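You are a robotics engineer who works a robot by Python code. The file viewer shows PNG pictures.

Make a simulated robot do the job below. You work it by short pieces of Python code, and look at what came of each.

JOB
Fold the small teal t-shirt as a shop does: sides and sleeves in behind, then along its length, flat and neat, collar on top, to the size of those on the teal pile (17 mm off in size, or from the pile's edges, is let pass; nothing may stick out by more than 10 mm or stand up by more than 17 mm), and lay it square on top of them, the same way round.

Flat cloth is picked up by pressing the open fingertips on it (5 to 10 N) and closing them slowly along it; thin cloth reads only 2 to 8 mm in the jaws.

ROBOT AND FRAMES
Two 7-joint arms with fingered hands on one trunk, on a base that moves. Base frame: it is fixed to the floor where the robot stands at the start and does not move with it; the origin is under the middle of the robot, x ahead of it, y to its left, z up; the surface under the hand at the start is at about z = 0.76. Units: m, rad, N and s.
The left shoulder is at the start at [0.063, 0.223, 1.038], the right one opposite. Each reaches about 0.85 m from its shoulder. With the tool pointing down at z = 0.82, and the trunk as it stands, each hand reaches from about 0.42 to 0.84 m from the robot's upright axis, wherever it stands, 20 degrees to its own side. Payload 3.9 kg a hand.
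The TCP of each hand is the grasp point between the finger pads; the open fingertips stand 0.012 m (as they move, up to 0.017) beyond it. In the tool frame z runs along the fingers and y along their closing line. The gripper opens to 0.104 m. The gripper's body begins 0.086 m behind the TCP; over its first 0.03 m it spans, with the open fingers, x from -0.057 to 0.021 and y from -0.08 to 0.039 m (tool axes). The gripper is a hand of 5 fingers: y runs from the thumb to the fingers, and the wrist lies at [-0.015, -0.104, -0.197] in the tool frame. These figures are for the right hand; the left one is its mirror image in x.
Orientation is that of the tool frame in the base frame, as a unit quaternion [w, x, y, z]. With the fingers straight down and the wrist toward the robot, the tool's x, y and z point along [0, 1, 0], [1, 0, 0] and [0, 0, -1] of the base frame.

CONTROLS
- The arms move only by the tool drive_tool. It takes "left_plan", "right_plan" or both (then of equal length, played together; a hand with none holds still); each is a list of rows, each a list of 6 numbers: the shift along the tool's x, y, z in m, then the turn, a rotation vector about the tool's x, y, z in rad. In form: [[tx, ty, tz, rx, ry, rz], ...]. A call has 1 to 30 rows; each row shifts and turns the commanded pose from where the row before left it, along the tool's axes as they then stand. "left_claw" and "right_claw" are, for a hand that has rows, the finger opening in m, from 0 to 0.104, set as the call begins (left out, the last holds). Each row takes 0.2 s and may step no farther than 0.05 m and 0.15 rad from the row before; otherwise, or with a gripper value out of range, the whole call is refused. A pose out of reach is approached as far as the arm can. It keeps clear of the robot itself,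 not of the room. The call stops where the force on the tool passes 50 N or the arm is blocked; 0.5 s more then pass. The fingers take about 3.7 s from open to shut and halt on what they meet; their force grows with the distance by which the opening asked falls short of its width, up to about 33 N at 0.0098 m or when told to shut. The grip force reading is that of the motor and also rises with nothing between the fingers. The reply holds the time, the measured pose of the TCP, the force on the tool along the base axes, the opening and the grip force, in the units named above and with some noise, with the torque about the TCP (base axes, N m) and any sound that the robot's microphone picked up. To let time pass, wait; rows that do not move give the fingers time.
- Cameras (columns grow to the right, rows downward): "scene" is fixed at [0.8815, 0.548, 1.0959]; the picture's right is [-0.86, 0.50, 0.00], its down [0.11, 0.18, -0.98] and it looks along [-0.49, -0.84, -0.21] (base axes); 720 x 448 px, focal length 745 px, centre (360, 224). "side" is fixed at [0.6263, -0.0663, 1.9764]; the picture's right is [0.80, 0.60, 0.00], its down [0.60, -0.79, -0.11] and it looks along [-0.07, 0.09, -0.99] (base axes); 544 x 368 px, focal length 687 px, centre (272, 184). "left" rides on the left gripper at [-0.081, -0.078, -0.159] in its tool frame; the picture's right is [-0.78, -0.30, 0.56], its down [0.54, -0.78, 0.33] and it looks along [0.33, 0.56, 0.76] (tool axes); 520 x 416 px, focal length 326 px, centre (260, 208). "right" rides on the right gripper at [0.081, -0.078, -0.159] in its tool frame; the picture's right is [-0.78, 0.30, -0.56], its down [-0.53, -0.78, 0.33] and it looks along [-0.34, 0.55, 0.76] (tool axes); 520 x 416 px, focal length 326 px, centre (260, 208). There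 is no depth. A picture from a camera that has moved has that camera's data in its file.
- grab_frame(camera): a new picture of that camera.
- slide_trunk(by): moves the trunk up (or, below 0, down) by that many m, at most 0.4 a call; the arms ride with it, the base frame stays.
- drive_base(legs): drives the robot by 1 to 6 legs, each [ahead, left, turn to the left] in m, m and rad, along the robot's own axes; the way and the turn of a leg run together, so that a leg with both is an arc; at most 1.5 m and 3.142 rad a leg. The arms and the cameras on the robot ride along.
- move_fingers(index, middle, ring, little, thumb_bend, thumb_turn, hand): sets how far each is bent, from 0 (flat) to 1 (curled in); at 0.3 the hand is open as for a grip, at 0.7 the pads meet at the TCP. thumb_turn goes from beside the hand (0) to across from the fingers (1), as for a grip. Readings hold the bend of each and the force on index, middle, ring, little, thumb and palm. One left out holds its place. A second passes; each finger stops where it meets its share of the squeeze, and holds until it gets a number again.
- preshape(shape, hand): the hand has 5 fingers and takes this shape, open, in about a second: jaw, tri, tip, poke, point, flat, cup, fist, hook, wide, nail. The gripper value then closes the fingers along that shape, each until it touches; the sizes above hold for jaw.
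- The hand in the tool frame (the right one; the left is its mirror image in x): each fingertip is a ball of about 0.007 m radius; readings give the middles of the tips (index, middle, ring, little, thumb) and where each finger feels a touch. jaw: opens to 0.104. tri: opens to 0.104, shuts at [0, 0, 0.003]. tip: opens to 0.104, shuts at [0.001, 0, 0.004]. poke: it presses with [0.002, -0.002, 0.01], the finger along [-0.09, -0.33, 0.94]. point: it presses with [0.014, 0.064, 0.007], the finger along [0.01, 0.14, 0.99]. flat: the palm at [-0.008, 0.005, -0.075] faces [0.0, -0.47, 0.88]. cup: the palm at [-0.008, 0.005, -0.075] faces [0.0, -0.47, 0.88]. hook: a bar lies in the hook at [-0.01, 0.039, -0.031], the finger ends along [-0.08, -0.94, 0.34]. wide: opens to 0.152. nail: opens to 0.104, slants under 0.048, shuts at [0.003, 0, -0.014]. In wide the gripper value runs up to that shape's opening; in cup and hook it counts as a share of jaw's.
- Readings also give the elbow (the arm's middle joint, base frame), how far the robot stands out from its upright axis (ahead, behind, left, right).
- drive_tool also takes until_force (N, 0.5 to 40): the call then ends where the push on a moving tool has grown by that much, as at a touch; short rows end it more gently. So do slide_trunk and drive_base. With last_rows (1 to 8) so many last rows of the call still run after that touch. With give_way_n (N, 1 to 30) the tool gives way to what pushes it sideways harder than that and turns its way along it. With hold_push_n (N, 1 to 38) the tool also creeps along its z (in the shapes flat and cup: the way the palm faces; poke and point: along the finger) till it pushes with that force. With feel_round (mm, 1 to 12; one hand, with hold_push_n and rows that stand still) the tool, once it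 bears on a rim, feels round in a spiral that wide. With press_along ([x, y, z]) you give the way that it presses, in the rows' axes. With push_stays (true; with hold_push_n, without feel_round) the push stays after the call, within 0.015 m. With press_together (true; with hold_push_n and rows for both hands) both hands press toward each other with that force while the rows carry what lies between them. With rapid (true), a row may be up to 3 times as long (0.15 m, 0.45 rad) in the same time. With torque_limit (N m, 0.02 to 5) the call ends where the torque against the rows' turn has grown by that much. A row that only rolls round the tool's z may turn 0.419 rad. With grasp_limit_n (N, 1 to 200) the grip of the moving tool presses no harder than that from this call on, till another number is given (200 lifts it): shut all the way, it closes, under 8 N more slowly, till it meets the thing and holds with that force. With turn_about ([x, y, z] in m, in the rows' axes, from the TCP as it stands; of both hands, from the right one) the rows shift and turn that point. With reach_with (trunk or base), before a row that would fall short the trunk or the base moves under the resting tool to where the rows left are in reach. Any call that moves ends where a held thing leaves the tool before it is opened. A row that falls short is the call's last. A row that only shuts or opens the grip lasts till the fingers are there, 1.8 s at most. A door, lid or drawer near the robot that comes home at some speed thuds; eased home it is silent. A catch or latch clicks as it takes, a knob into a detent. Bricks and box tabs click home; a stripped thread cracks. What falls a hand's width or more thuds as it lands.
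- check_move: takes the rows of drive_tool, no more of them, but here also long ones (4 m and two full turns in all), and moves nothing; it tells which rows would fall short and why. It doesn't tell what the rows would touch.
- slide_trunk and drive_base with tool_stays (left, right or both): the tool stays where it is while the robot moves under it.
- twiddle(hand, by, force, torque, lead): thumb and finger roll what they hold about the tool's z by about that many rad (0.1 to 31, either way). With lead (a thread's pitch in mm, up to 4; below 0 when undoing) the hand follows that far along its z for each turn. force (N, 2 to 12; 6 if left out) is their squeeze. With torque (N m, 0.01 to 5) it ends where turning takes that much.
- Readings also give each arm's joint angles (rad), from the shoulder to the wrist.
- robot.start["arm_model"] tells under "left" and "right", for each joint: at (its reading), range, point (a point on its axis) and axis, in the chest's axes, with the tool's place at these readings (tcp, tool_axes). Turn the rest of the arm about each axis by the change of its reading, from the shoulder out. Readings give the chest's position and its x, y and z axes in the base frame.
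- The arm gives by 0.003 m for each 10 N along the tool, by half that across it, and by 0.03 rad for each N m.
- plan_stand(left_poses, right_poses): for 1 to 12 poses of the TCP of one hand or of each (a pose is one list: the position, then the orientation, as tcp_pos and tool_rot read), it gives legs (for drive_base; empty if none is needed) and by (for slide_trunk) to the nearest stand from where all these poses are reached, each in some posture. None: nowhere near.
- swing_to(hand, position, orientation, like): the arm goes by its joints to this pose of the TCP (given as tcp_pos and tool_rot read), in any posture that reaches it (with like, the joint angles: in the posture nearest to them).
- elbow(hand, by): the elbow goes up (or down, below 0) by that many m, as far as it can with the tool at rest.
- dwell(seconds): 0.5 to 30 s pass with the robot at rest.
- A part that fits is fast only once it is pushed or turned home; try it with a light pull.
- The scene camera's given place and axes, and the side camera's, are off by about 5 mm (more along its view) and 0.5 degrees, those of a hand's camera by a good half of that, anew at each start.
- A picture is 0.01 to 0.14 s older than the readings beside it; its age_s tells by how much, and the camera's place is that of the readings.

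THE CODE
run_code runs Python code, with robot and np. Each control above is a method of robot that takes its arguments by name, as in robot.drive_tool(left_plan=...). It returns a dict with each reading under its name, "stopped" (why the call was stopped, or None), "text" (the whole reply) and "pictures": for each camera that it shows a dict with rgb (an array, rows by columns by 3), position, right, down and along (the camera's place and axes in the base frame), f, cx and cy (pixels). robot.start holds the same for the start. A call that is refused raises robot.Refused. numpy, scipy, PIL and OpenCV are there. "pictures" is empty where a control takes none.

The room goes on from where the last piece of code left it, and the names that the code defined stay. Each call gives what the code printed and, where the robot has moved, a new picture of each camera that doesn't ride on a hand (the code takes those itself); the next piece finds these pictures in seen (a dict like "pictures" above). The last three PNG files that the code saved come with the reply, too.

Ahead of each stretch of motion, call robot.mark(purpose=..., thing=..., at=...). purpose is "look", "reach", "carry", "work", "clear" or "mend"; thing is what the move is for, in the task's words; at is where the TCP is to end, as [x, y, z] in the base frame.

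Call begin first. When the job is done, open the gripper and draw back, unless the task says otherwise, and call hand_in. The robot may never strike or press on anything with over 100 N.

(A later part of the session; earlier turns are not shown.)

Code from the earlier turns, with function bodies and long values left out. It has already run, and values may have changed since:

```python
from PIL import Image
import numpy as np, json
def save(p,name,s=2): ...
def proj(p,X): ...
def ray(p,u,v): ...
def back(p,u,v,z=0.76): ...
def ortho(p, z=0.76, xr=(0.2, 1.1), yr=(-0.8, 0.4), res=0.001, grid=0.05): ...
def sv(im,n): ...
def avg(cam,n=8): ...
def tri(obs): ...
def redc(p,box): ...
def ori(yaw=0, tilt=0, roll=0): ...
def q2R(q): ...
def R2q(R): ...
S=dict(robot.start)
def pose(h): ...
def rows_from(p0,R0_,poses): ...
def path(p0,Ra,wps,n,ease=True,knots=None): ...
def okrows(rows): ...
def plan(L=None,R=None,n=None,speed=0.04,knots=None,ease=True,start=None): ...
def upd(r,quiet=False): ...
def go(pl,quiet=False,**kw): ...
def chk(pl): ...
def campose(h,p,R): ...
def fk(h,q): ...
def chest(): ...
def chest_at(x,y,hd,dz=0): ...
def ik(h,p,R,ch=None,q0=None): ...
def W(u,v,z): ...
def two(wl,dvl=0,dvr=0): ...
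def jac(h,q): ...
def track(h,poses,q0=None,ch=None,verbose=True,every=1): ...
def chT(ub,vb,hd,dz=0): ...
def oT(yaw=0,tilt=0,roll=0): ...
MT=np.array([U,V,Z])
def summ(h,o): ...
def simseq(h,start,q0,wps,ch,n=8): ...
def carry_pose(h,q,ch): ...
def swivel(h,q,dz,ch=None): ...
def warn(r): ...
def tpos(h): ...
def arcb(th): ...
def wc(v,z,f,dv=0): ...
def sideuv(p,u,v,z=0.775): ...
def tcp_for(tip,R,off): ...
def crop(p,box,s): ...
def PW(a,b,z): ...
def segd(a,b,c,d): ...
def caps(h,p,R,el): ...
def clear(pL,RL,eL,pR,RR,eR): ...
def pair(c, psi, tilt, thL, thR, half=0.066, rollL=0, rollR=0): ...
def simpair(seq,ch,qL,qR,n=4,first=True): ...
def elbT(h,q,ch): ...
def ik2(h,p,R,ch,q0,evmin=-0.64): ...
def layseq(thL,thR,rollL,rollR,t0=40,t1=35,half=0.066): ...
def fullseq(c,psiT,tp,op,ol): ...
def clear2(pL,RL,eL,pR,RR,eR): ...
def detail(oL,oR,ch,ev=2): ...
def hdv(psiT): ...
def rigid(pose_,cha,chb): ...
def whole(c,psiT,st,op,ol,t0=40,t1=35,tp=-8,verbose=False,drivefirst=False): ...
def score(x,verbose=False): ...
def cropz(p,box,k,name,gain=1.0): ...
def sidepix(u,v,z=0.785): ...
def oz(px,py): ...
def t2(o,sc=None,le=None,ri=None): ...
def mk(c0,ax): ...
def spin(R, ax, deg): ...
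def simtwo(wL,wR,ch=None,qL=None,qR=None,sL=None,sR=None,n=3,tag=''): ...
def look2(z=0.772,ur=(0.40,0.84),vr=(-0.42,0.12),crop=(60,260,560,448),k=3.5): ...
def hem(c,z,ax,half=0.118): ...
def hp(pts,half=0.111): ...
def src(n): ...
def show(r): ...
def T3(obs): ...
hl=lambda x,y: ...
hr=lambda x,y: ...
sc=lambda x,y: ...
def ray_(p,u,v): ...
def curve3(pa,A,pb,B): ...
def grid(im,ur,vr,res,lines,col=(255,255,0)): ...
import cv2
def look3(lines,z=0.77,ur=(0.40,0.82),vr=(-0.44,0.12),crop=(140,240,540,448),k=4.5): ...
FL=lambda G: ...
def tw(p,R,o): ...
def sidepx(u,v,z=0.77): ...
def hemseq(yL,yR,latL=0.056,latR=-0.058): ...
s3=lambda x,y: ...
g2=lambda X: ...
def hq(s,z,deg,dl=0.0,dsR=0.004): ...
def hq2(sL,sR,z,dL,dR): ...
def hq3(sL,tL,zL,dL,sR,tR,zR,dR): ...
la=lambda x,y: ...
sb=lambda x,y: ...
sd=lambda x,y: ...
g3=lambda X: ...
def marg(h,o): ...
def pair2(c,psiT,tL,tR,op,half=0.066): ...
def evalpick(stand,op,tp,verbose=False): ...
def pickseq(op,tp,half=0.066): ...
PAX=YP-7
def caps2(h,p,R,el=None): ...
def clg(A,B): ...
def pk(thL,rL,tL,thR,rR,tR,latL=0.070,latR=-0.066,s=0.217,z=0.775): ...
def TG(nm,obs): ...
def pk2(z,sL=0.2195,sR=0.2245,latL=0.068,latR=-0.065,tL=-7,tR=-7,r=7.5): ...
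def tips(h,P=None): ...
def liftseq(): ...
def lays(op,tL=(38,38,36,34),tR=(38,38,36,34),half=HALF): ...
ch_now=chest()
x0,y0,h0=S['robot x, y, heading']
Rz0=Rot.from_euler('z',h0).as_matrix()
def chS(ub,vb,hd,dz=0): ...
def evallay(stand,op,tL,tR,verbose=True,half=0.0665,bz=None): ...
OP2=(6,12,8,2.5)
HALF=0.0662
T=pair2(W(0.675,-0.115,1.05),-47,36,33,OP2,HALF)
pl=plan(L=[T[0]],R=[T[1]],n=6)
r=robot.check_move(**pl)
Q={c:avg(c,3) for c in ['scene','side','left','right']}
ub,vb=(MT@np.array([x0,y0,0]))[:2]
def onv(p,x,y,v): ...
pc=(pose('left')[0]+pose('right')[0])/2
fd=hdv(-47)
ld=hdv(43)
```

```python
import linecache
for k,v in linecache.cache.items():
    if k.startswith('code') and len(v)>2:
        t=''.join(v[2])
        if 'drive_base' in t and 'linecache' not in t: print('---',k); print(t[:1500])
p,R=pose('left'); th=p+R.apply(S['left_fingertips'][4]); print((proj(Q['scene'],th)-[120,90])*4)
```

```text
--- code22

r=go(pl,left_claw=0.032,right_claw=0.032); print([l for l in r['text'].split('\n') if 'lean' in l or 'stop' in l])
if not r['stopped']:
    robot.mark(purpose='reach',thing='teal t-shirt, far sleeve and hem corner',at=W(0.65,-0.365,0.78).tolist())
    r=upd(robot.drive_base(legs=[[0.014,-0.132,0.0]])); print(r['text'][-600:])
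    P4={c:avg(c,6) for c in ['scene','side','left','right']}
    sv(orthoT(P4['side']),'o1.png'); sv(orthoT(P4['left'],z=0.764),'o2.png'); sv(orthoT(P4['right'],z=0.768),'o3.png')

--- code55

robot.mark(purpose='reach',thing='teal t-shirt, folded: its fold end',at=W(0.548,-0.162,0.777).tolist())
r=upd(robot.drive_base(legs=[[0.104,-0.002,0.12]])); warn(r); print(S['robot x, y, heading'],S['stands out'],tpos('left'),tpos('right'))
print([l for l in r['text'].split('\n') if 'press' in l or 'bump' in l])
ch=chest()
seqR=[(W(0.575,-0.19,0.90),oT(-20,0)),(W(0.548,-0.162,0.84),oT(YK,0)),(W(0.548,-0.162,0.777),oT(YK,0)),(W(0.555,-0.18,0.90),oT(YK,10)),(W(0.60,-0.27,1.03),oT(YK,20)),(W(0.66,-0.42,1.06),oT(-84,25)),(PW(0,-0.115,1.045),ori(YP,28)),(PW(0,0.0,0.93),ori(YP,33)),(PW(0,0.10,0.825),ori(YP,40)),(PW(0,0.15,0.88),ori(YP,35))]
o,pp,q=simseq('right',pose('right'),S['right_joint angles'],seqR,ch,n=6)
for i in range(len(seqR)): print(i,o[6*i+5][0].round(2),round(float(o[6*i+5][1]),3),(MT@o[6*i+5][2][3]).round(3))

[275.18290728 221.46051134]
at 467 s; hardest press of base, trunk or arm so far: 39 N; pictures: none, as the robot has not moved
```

```python
tgt=(0.180,-0.255,-38.3)
evallay(tgt,OP2,(48,48,42,36),(46,46,38,31),bz=[(-0.11,1.045),(-0.11,0.975),(-0.01,0.93),(0.08,0.828)])
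dth=np.radians(7+tgt[2])-h0; D=Rz0.T@(W(tgt[0],tgt[1],0)-[x0,y0,0])
Am=np.array([[np.sin(dth),-(1-np.cos(dth))],[1-np.cos(dth),np.sin(dth)]])/dth
leg=np.linalg.solve(Am,D[:2]); print(leg,dth)
chb=chS(*tgt); endR=rigid(pose('right'),ch_now,chb)[0]
robot.mark(purpose='carry',thing='folded teal t-shirt, to the teal pile',at=endR.tolist())
r=upd(robot.drive_base(legs=[[float(leg[0]),float(leg[1]),float(dth)]])); print(r['text'][:300]); print([l for l in r['text'].split('\n') if 'press' in l or 'bump' in l or 'lean' in l])
x1,y1,h1=S['robot x, y, heading']; print(MT@np.array([x1,y1,0]),np.degrees(h1)-7)
Q={c:avg(c,4) for c in ['scene','side','left','right']}
cropz(Q['scene'],(0,100,280,400),4,'a.png',1.4)
Image.fromarray(np.hstack([Q['left']['rgb'],Q['right']['rgb']])).resize((1820,728),Image.LANCZOS).save('h.png')
```

```text
(0.18, -0.255, -38.3) (6, 12, 8, 2.5) (48, 48, 42, 36) (46, 46, 38, 31) cl -0.004 cam cam 3 
    l err 0.000 minmargin j4 0.35 q4min 0.38 elb zmin 0.885 (u 0.65) v[-0.30,-0.09] [ 1.6  0.1 -0.6  0.4  2.  -0.9 -1.2] [ 1.1  0.7 -0.7  1.2  2.  -0.9 -1. ] 
    r err 0.000 minmargin j2 0.03 q4min 1.34 elb zmin 1.093 (u 0.40) v[-0.62,-0.54] [ 2.2 -0.1 -2.2  1.4  0.8 -1.6  2.1] [ 2.  -0.4 -2.1  1.3  1.  -1.8  2.3]
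[ 0.10915484 -0.08713937] -0.6622880558742251
t 469.9 stopped None
L T[ 0.7083 -0.5846  1.0491] F[-0.3  0.5  0. ] gap 0.0000 grip 15.6 elbowT [ 0.69 -0.13  1.  ]
R T[ 0.576  -0.5964  1.0499] F[0.5 0.7 0.9] gap 0.0000 grip 15.9 elbowT [ 0.29 -0.61  1.26]
time: 469.9
left_tcp_pos: [0.7743, -0.4939, 1.0491]
left_tool_rot: [0.31, 0.949, 0.027, -0.05]
left_wrist_force: [-0.3, 0.5, 0.0]
left_moment: [0.0, 0.01, -0.03]
left_finger_gap: 0.0
left_gripper_force: 15.6
left_shape: jaw
left_bend: [0.69, 0.71, 0.72, 0.72, 0.65, 1.0]
left_finger forces: [0.1, 0.0
['hardest press of base, trunk or arm so far: 39 N']
[ 0.17620652 -0.25688899  0.        ] -38.16890405511678
at 471 s; hardest press of base, trunk or arm so far: 39 N; pictures: scene, side, a.png, h.png
```

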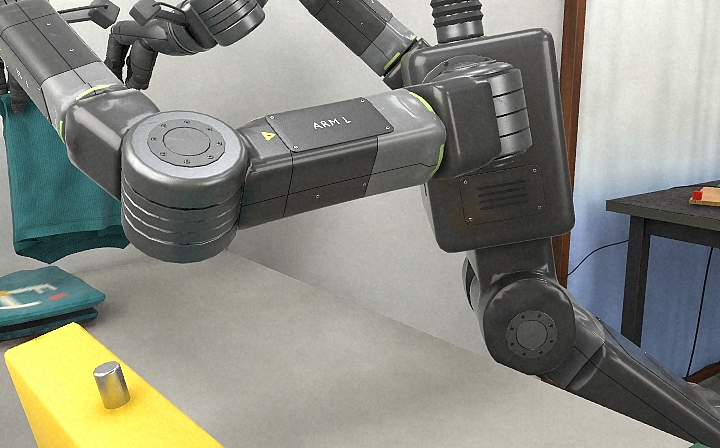

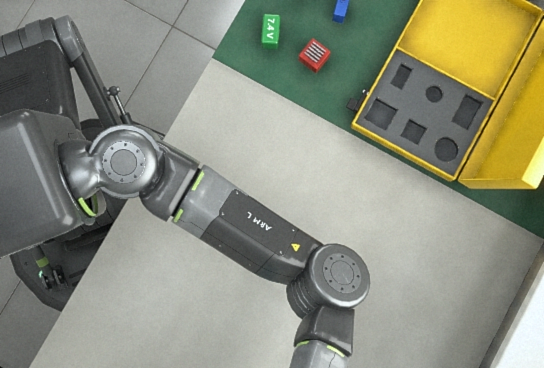

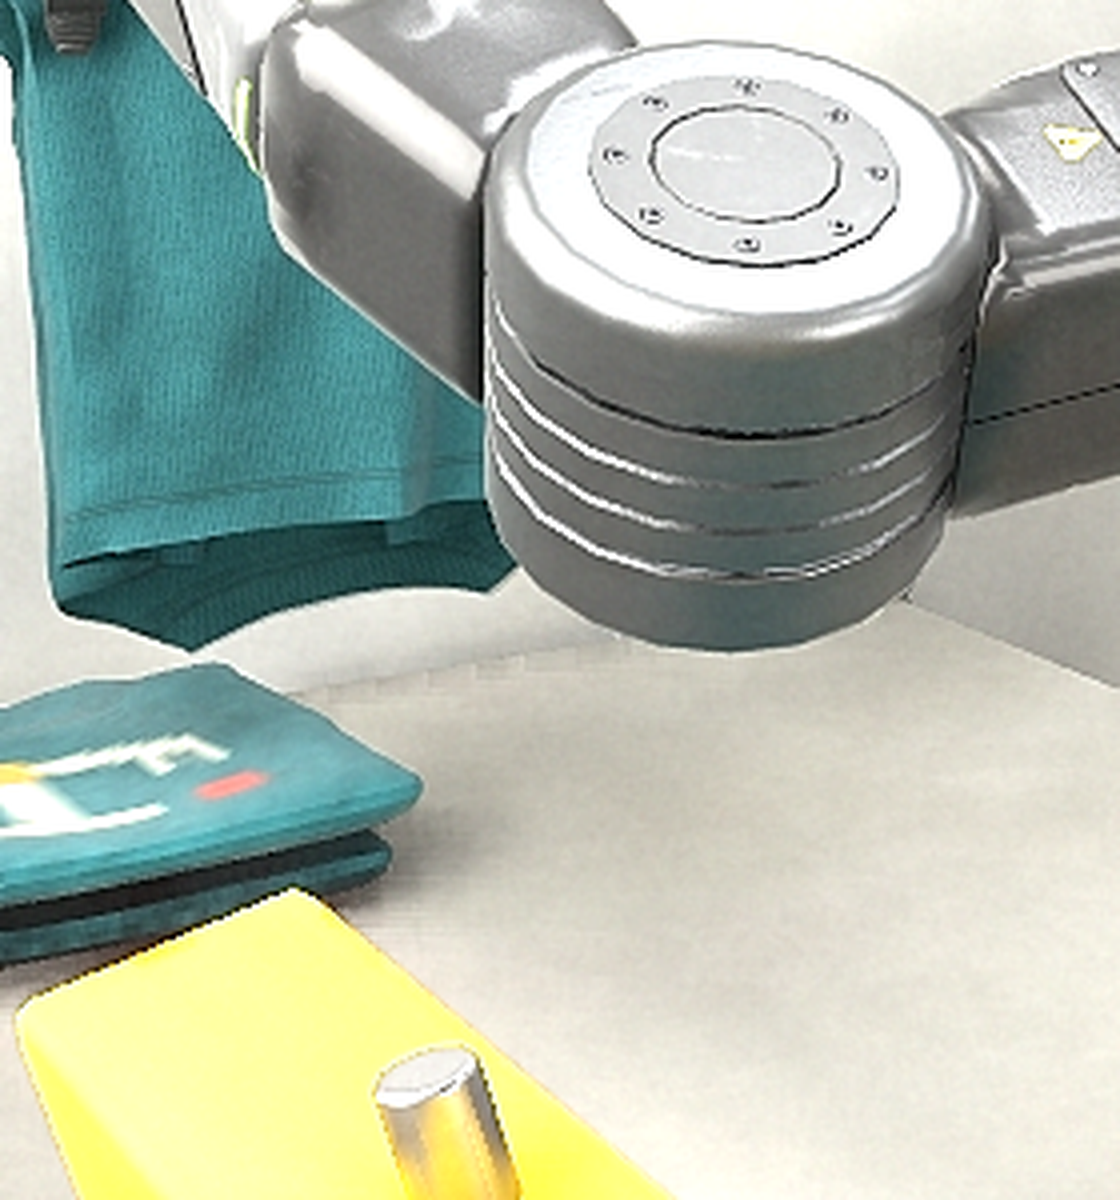

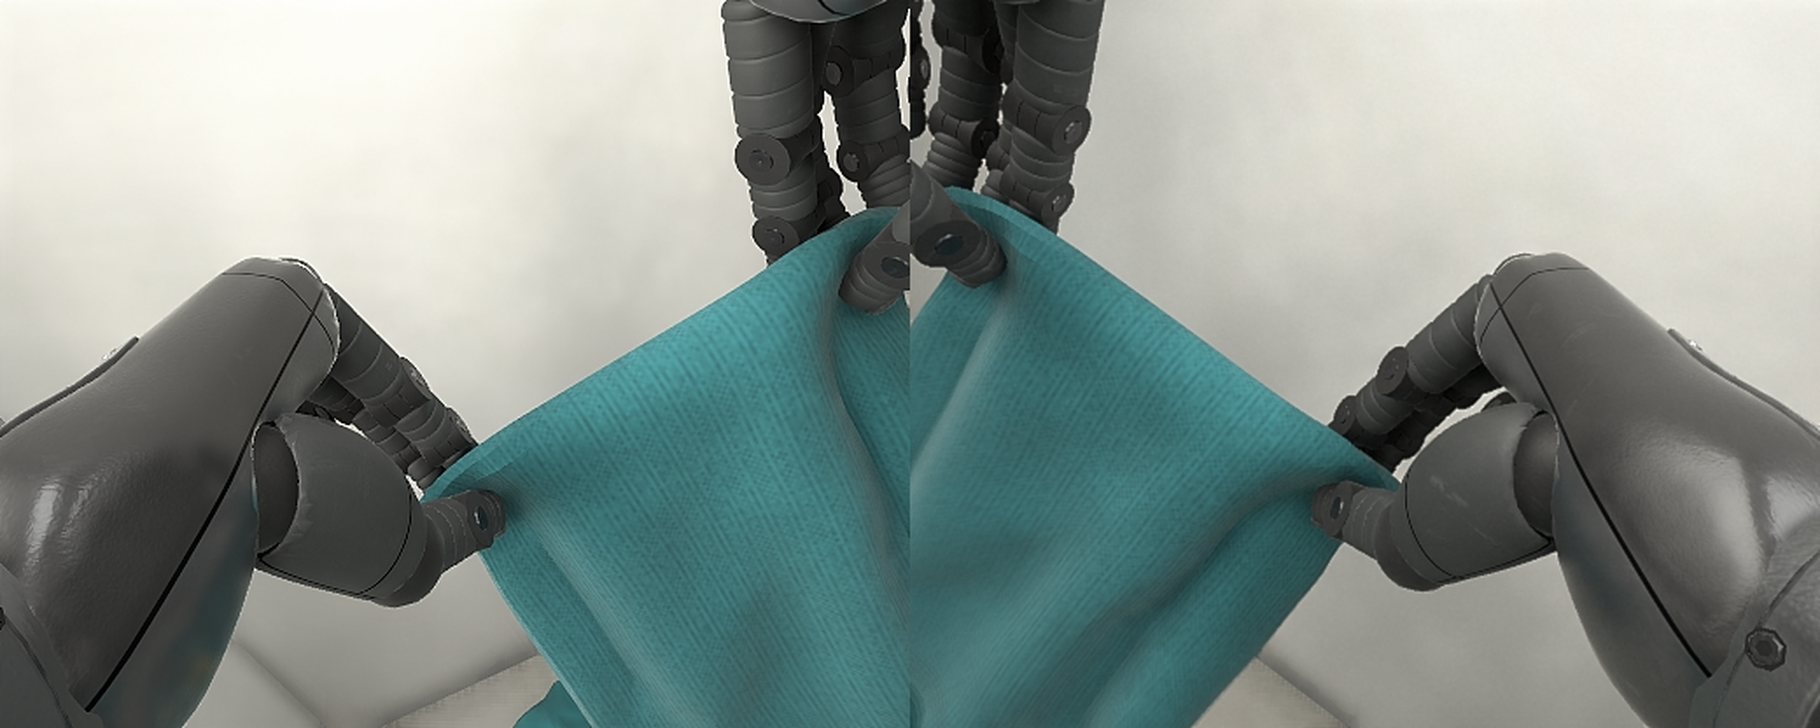

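```python
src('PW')
pc0=PW(0,0,0); pa=PW(1,0,0)-pc0; pb=PW(0,1,0)-pc0
pw=lambda X: np.array([(X-pc0)@pa,(X-pc0)@pb,X[2]])
for o in [hl(400,720),hl(470,689),hl(535,659),hr(1258,662),hr(1300,694),hr(1338,724),(Q['scene'],300/4,100+692/4),(Q['scene'],600/4,100+640/4),(Q['scene'],900/4,100+597/4)]:
    X=back(*o,0.76); print(np.round(MT@X,3),np.round(pw(X),3))
print('pile tip',np.round(pw(back(*hl(553,682),0.80)),3))
pc=(pose('left')[0]+pose('right')[0])/2; fd=hdv(-84.9); ld=hdv(5.1)
for nm,(x,y),fw in [('far collar tip',(192,652),0.017),('far shoulder',(55,607),0.025),('far hem',(62,568),0.0),('near collar tip',(487,592),0.005),('hem flute',(385,520),-0.025)]:
    d=ray(Q['scene'],x/4,100+y/4); o=Q['scene']['position']; t=(fw-(o-pc)@fd)/(d@fd); X=o+t*d-pc; print(nm,np.round([X@fd,X@ld,X[2]],3))
p,R=pose('left'); th=p+R.apply(S['left_fingertips'][4]); print('thumb px',(proj(Q['scene'],th)-[0,100])*4)
def draw(p,pts,col=(255,0,0),k=1,off=(0,0),im=None,close=False):
    q=(proj(p,np.array(pts))-off)*k+(k-1)/2
    cv2.polylines(im,[np.round(q*16).astype(np.int32)],close,col,1,cv2.LINE_AA,4); return im
im=np.array(Image.open('a.png'))
for z in (0.80,): draw(Q['scene'],[PW(a,b,z) for a,b in [(-0.087,0.109),(0.087,0.109),(0.087,-0.109),(-0.087,-0.109)]],k=4,off=(0,100),im=im,close=True)
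Image.fromarray(im[600:1050,:600]).resize((1500,1125),Image.LANCZOS).save('b.png')
```

```text
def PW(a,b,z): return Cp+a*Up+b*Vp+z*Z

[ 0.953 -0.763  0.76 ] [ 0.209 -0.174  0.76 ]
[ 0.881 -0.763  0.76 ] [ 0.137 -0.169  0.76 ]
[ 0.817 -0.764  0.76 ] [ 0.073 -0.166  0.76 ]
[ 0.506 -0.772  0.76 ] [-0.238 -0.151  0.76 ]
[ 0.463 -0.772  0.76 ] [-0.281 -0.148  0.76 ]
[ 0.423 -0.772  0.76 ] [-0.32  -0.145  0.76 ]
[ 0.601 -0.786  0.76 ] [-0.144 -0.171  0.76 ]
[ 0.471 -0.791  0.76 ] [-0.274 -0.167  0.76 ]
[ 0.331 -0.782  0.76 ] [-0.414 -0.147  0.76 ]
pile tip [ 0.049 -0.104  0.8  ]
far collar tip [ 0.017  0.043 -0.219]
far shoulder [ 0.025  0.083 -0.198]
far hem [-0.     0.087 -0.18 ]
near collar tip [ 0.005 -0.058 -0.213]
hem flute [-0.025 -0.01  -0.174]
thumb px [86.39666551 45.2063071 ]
at 471 s; hardest press of base, trunk or arm so far: 39 N; pictures: b.png
```

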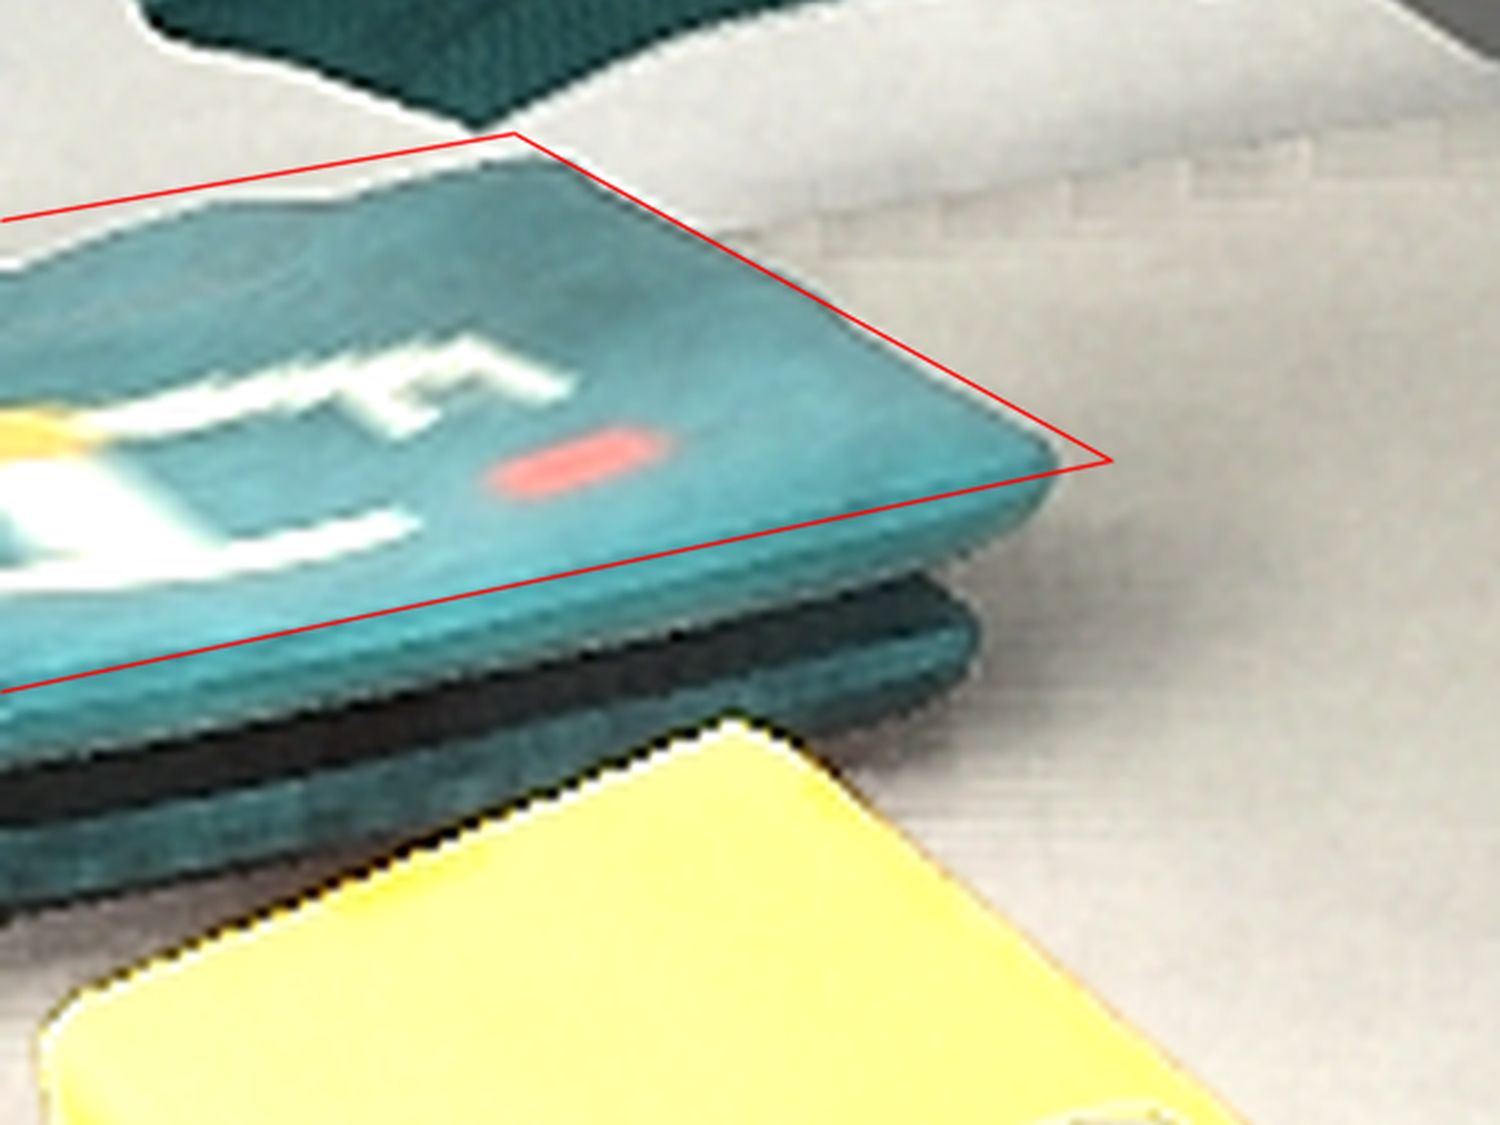

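```python
HALF=0.067
def LP(a,b,z,tL,tR,op=OP2,dpsi=0): return pair2(PW(a,b,z),PAX+dpsi,tL,tR,op,HALF)
sA=[LP(-0.025,-0.075,1.05,44,42),LP(0.002,-0.116,1.03,48,46),LP(0.002,-0.118,0.985,49,47)]
sB=[LP(0.002,-0.112,0.966,49,47),LP(0.002,-0.06,0.958,47,44),LP(0.002,-0.02,0.933,44,41)]
sC=[LP(0.002,0.025,0.893,41,37),LP(0.002,0.06,0.853,38,33),LP(0.002,0.08,0.828,36,31)]
def dens(h,w,k=3):
    out=[];pp=pose(h)
    for x in w:
        ps=path(*pp,[x],k,ease=False); out+=ps; pp=ps[-1]
    return rows_from(*pose(h),out)
al=sA+sB+sC
r=robot.check_move(left_plan=dens('left',[x[0] for x in al]),right_plan=dens('right',[x[1] for x in al])); print(r['text'].split('left fingertips')[0][:900])
simtwo([x[0] for x in al],[x[1] for x in al],n=2)
print([round(clg(*x)[0],3) for x in al])
print(np.round([pw(sA[-1][1][0]+sA[-1][1][1].apply(t)) for t in S['right_fingertips']],3))
```

```text
every row is in reach

 cl -0.003 cam cam at 17 
     l err 0.000 minmargin j4 0.32 q4min 0.35 elb zmin 0.885 (u 0.65) v[-0.30,-0.09] [ 1.1  0.7 -0.7  1.3  2.  -0.9 -1. ] 
     r err 0.000 minmargin j2 0.02 q4min 1.33 elb zmin 1.091 (u 0.40) v[-0.62,-0.54] [ 2.  -0.4 -2.1  1.3  1.  -1.8  2.3]
[np.float64(0.001), np.float64(0.002), np.float64(0.002), np.float64(0.002), np.float64(0.002), np.float64(0.001), np.float64(-0.001), np.float64(-0.002), np.float64(-0.003)]
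[[-0.056 -0.121  0.985]
 [-0.072 -0.127  0.983]
 [-0.092 -0.126  0.984]
 [-0.109 -0.121  0.993]
 [-0.066 -0.11   0.973]]
at 472 s; hardest press of base, trunk or arm so far: 39 N; pictures: scene, side
```

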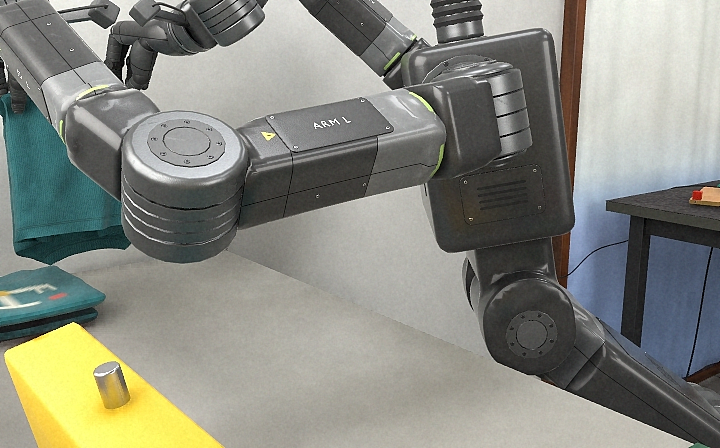

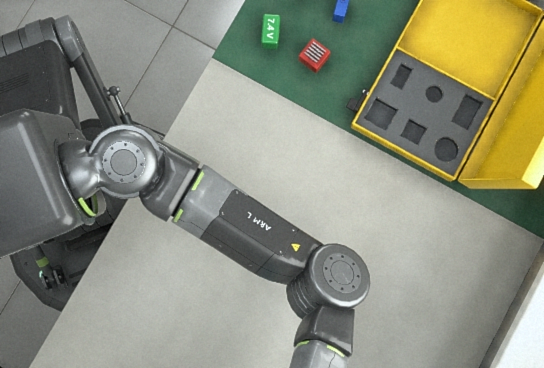

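```python
Qbare=Q
pl=plan(L=[x[0] for x in sA],R=[x[1] for x in sA],n=19,knots=[0,0.52,0.78,1])
r=robot.check_move(**pl); assert 'every row' in r['text']
robot.mark(purpose='carry',thing='folded teal t-shirt, onto the teal pile',at=sC[-1][1][0].tolist())
go(pl)
def lookP(crop=(0,100,240,370),k=4.5):
    Q={c:avg(c,5) for c in ['scene','left','right']}
    cropz(Q['scene'],crop,k,'a.png',1.4)
    Image.fromarray(np.hstack([Q['left']['rgb'],Q['right']['rgb']])).resize((1820,728),Image.LANCZOS).save('h.png')
    print('L',np.round(pw(pose('left')[0]),4),'R',np.round(pw(pose('right')[0]),4))
    return Q
Q=lookP()
```

```text
t 477.0 stopped None
L T[ 0.8092 -0.7158  0.9852] F[-0.5  0.5 -0.2] gap 0.0000 grip 15.9 elbowT [ 0.64 -0.29  1.  ]
R T[ 0.6758 -0.7268  0.9852] F[0.9 1.5 1.1] gap 0.0000 grip 15.9 elbowT [ 0.34 -0.64  1.16]
L [ 0.0686 -0.1167  0.9852] R [-0.0653 -0.1179  0.9852]
at 478 s; hardest press of base, trunk or arm so far: 39 N; pictures: scene, side, a.png, h.png
```

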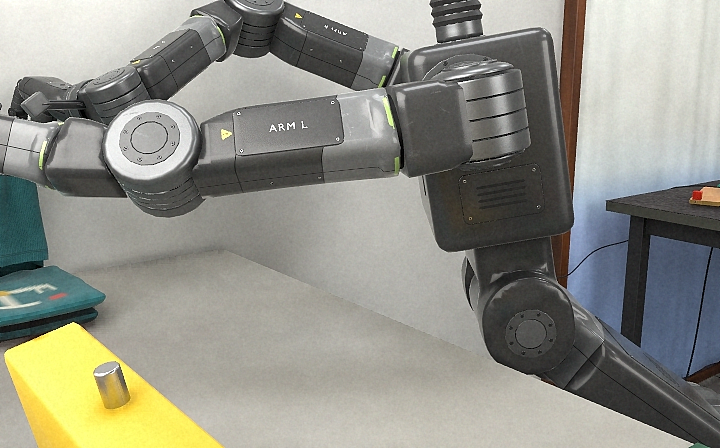

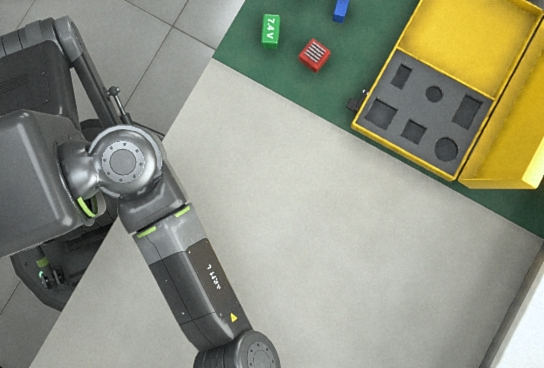

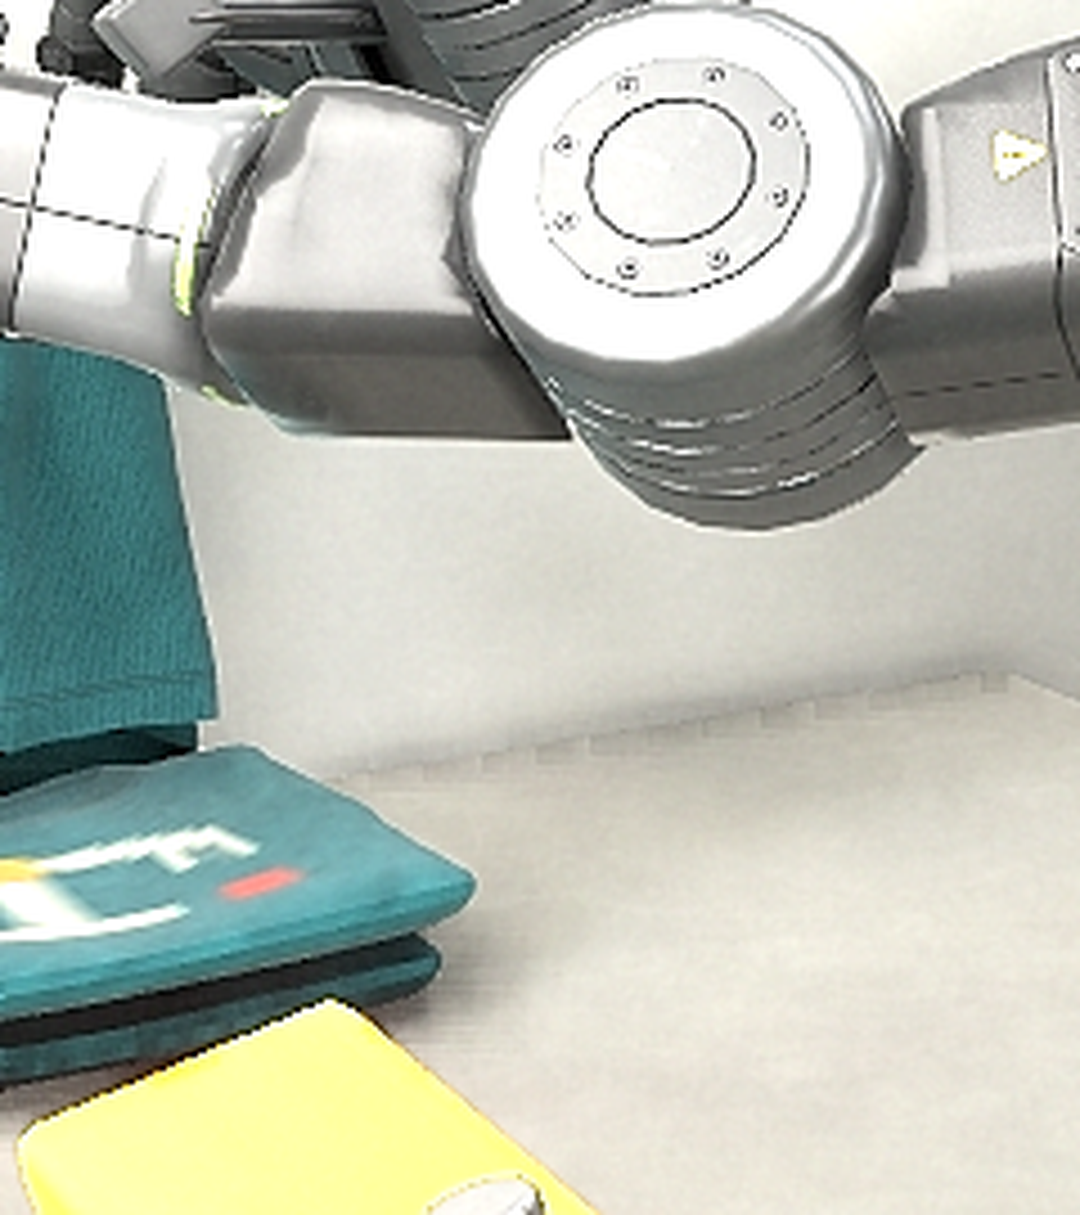

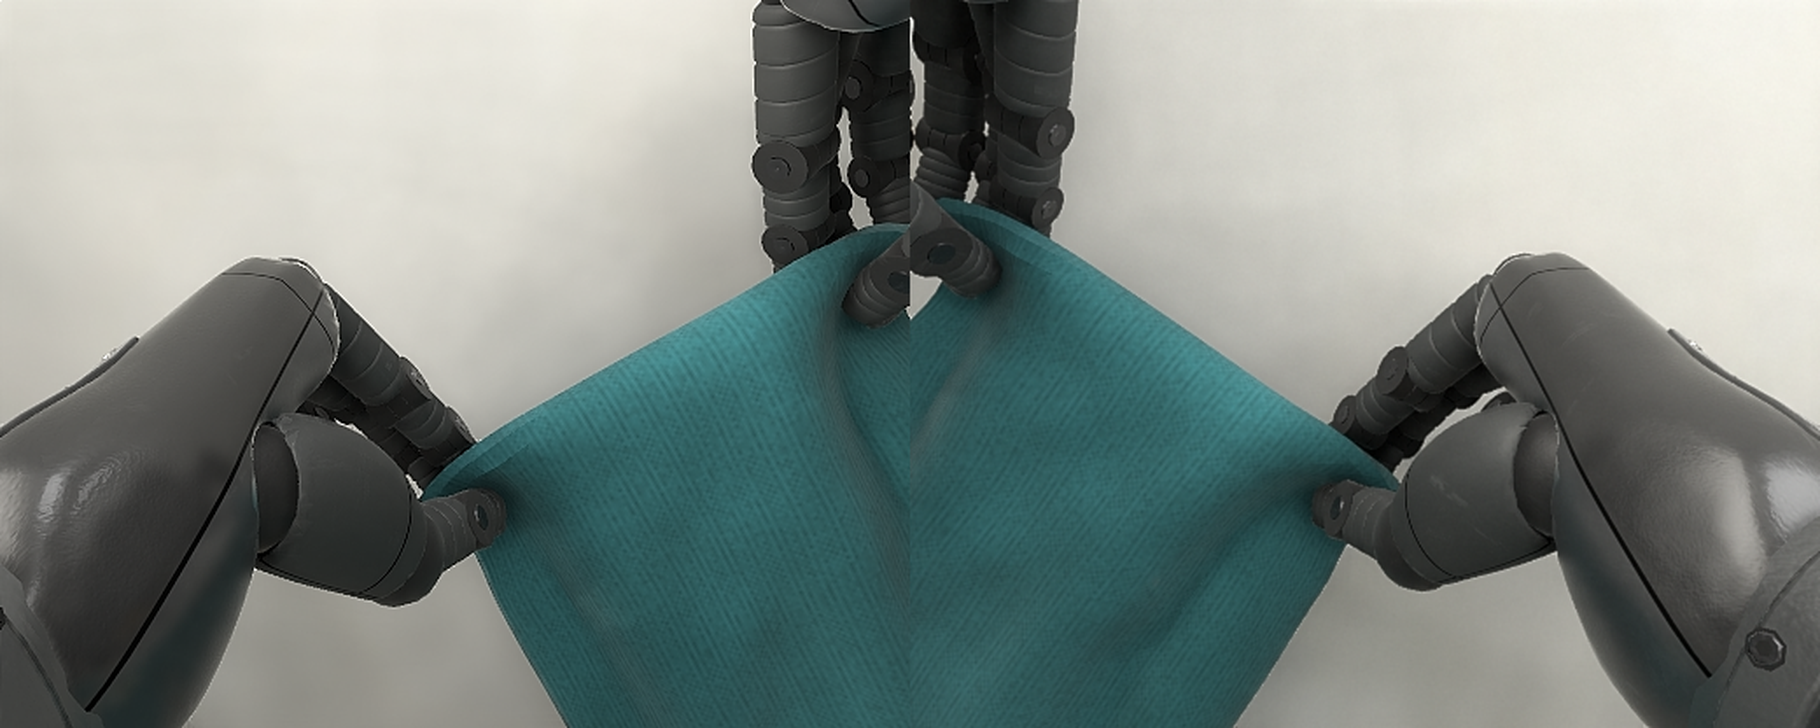

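```python
sB1=[LP(0.002,-0.114,0.968,49,47),LP(0.002,-0.092,0.960,49,47)]
pl=plan(L=[x[0] for x in sB1],R=[x[1] for x in sB1],n=7)
go(pl)
Q=lookP(crop=(0,160,160,350),k=6)
```

```text
t 480.1 stopped None
L T[ 0.8084 -0.6915  0.9611] F[-0.7  0.5  0. ] gap 0.0000 grip 16.1 elbowT [ 0.65 -0.26  0.96]
R T[ 0.6747 -0.701   0.9599] F[1.2 0.9 1.3] gap 0.0000 grip 15.7 elbowT [ 0.35 -0.64  1.14]
L [ 0.0695 -0.0924  0.9611] R [-0.0645 -0.0921  0.9599]
at 480 s; hardest press of base, trunk or arm so far: 39 N; pictures: scene, side, a.png, h.png
```

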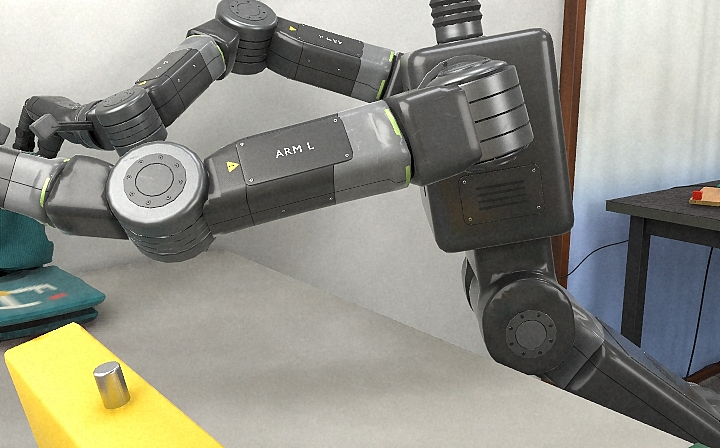

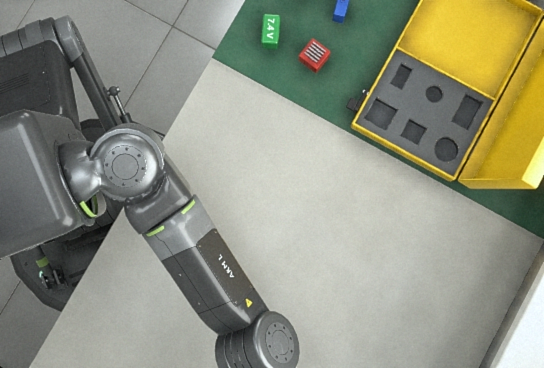

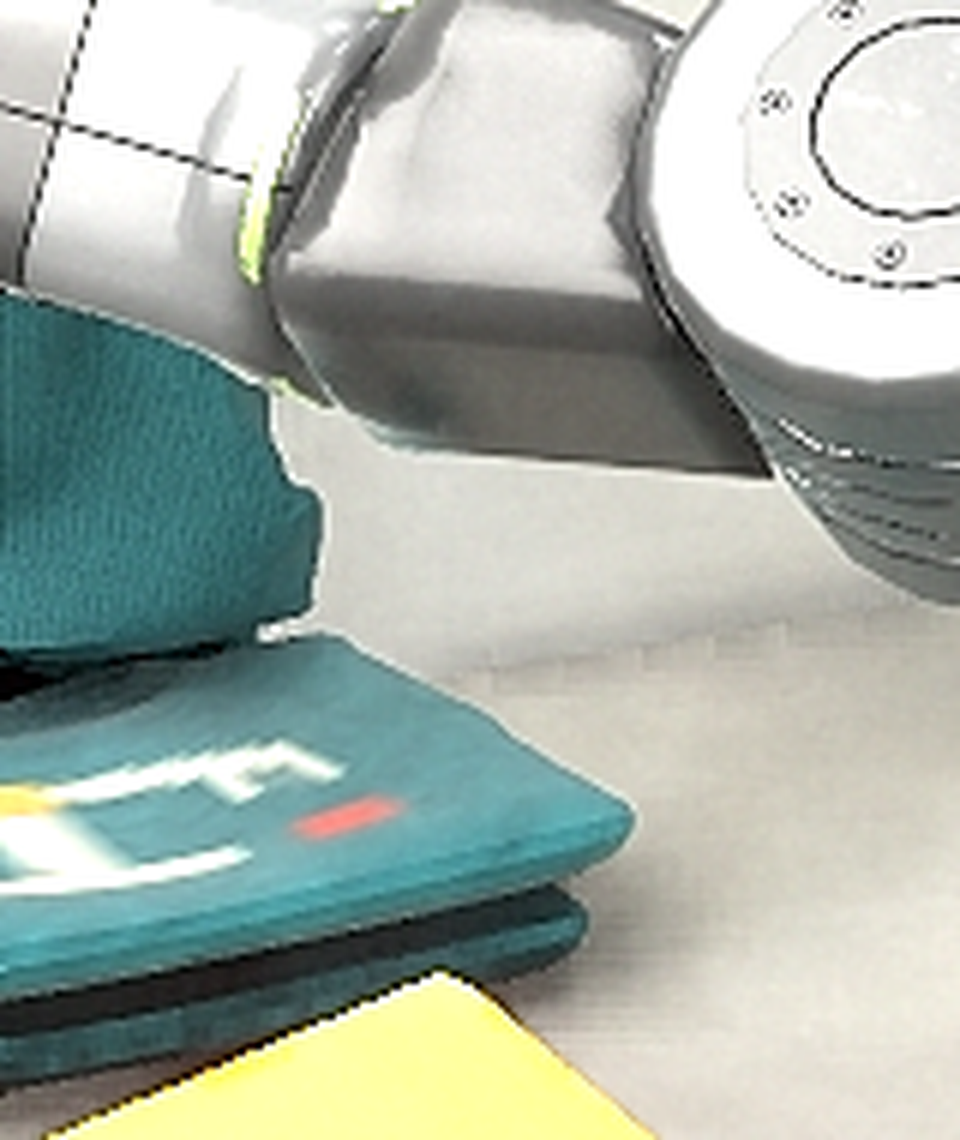

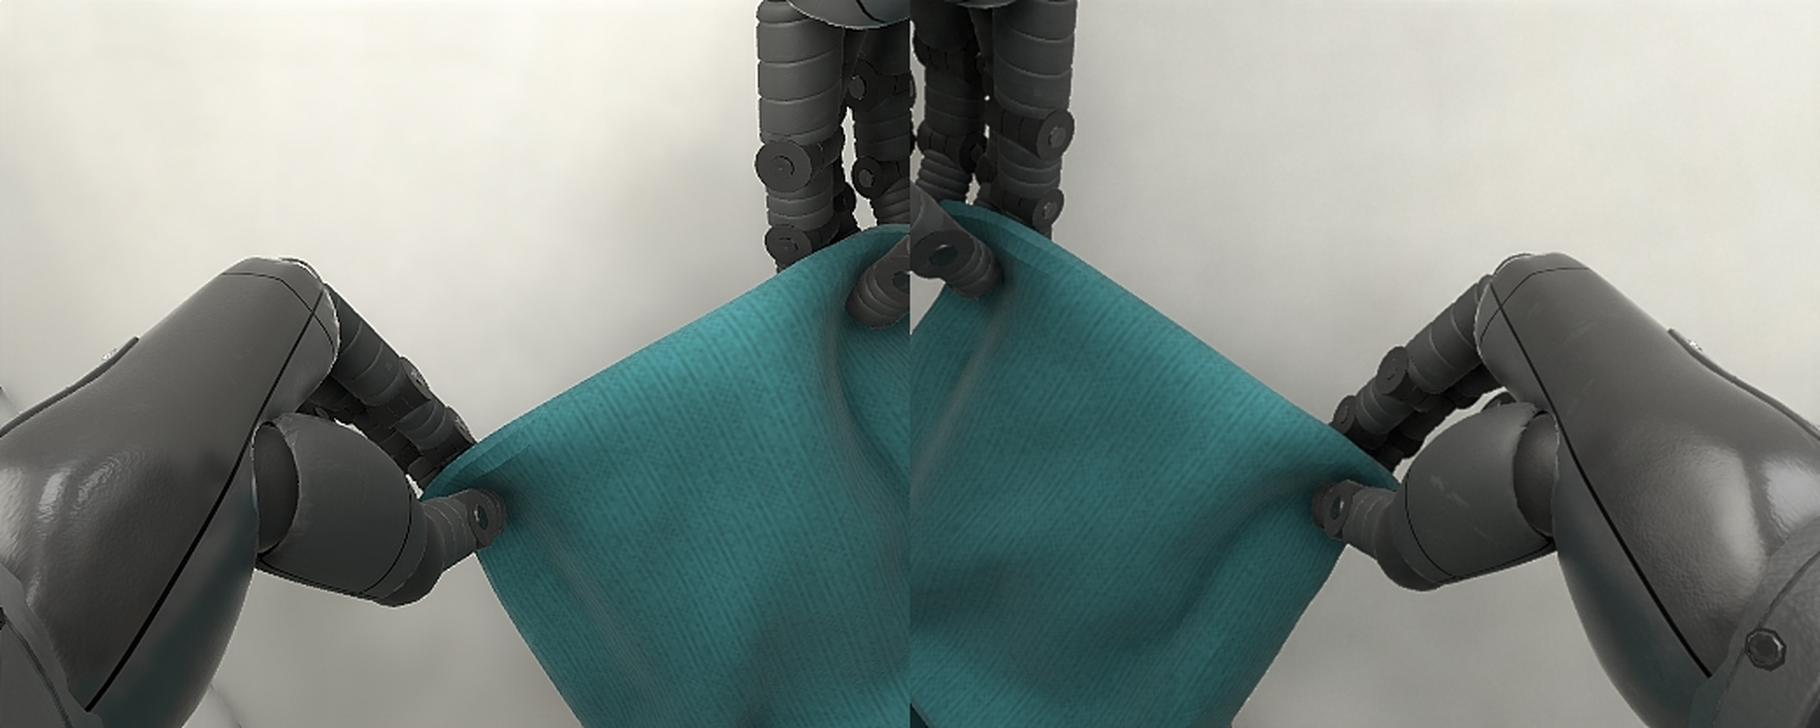

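```python
sB2=[LP(0.002,-0.055,0.955,48,45),LP(0.002,-0.012,0.933,45,42)]
pl=plan(L=[x[0] for x in sB2],R=[x[1] for x in sB2],n=10)
go(pl)
Q=lookP(crop=(0,160,160,350),k=6)
```

```text
t 482.8 stopped None
L T[ 0.8014 -0.611   0.9323] F[-0.6  0.4 -0.1] gap 0.0000 grip 16.0 elbowT [ 0.66 -0.17  0.92]
R T[ 0.6676 -0.6212  0.9333] F[1.  0.6 1.1] gap 0.0000 grip 16.0 elbowT [ 0.37 -0.63  1.07]
L [ 0.0685 -0.0116  0.9323] R [-0.0657 -0.012   0.9333]
at 483 s; hardest press of base, trunk or arm so far: 39 N; pictures: scene, side, a.png, h.png
```

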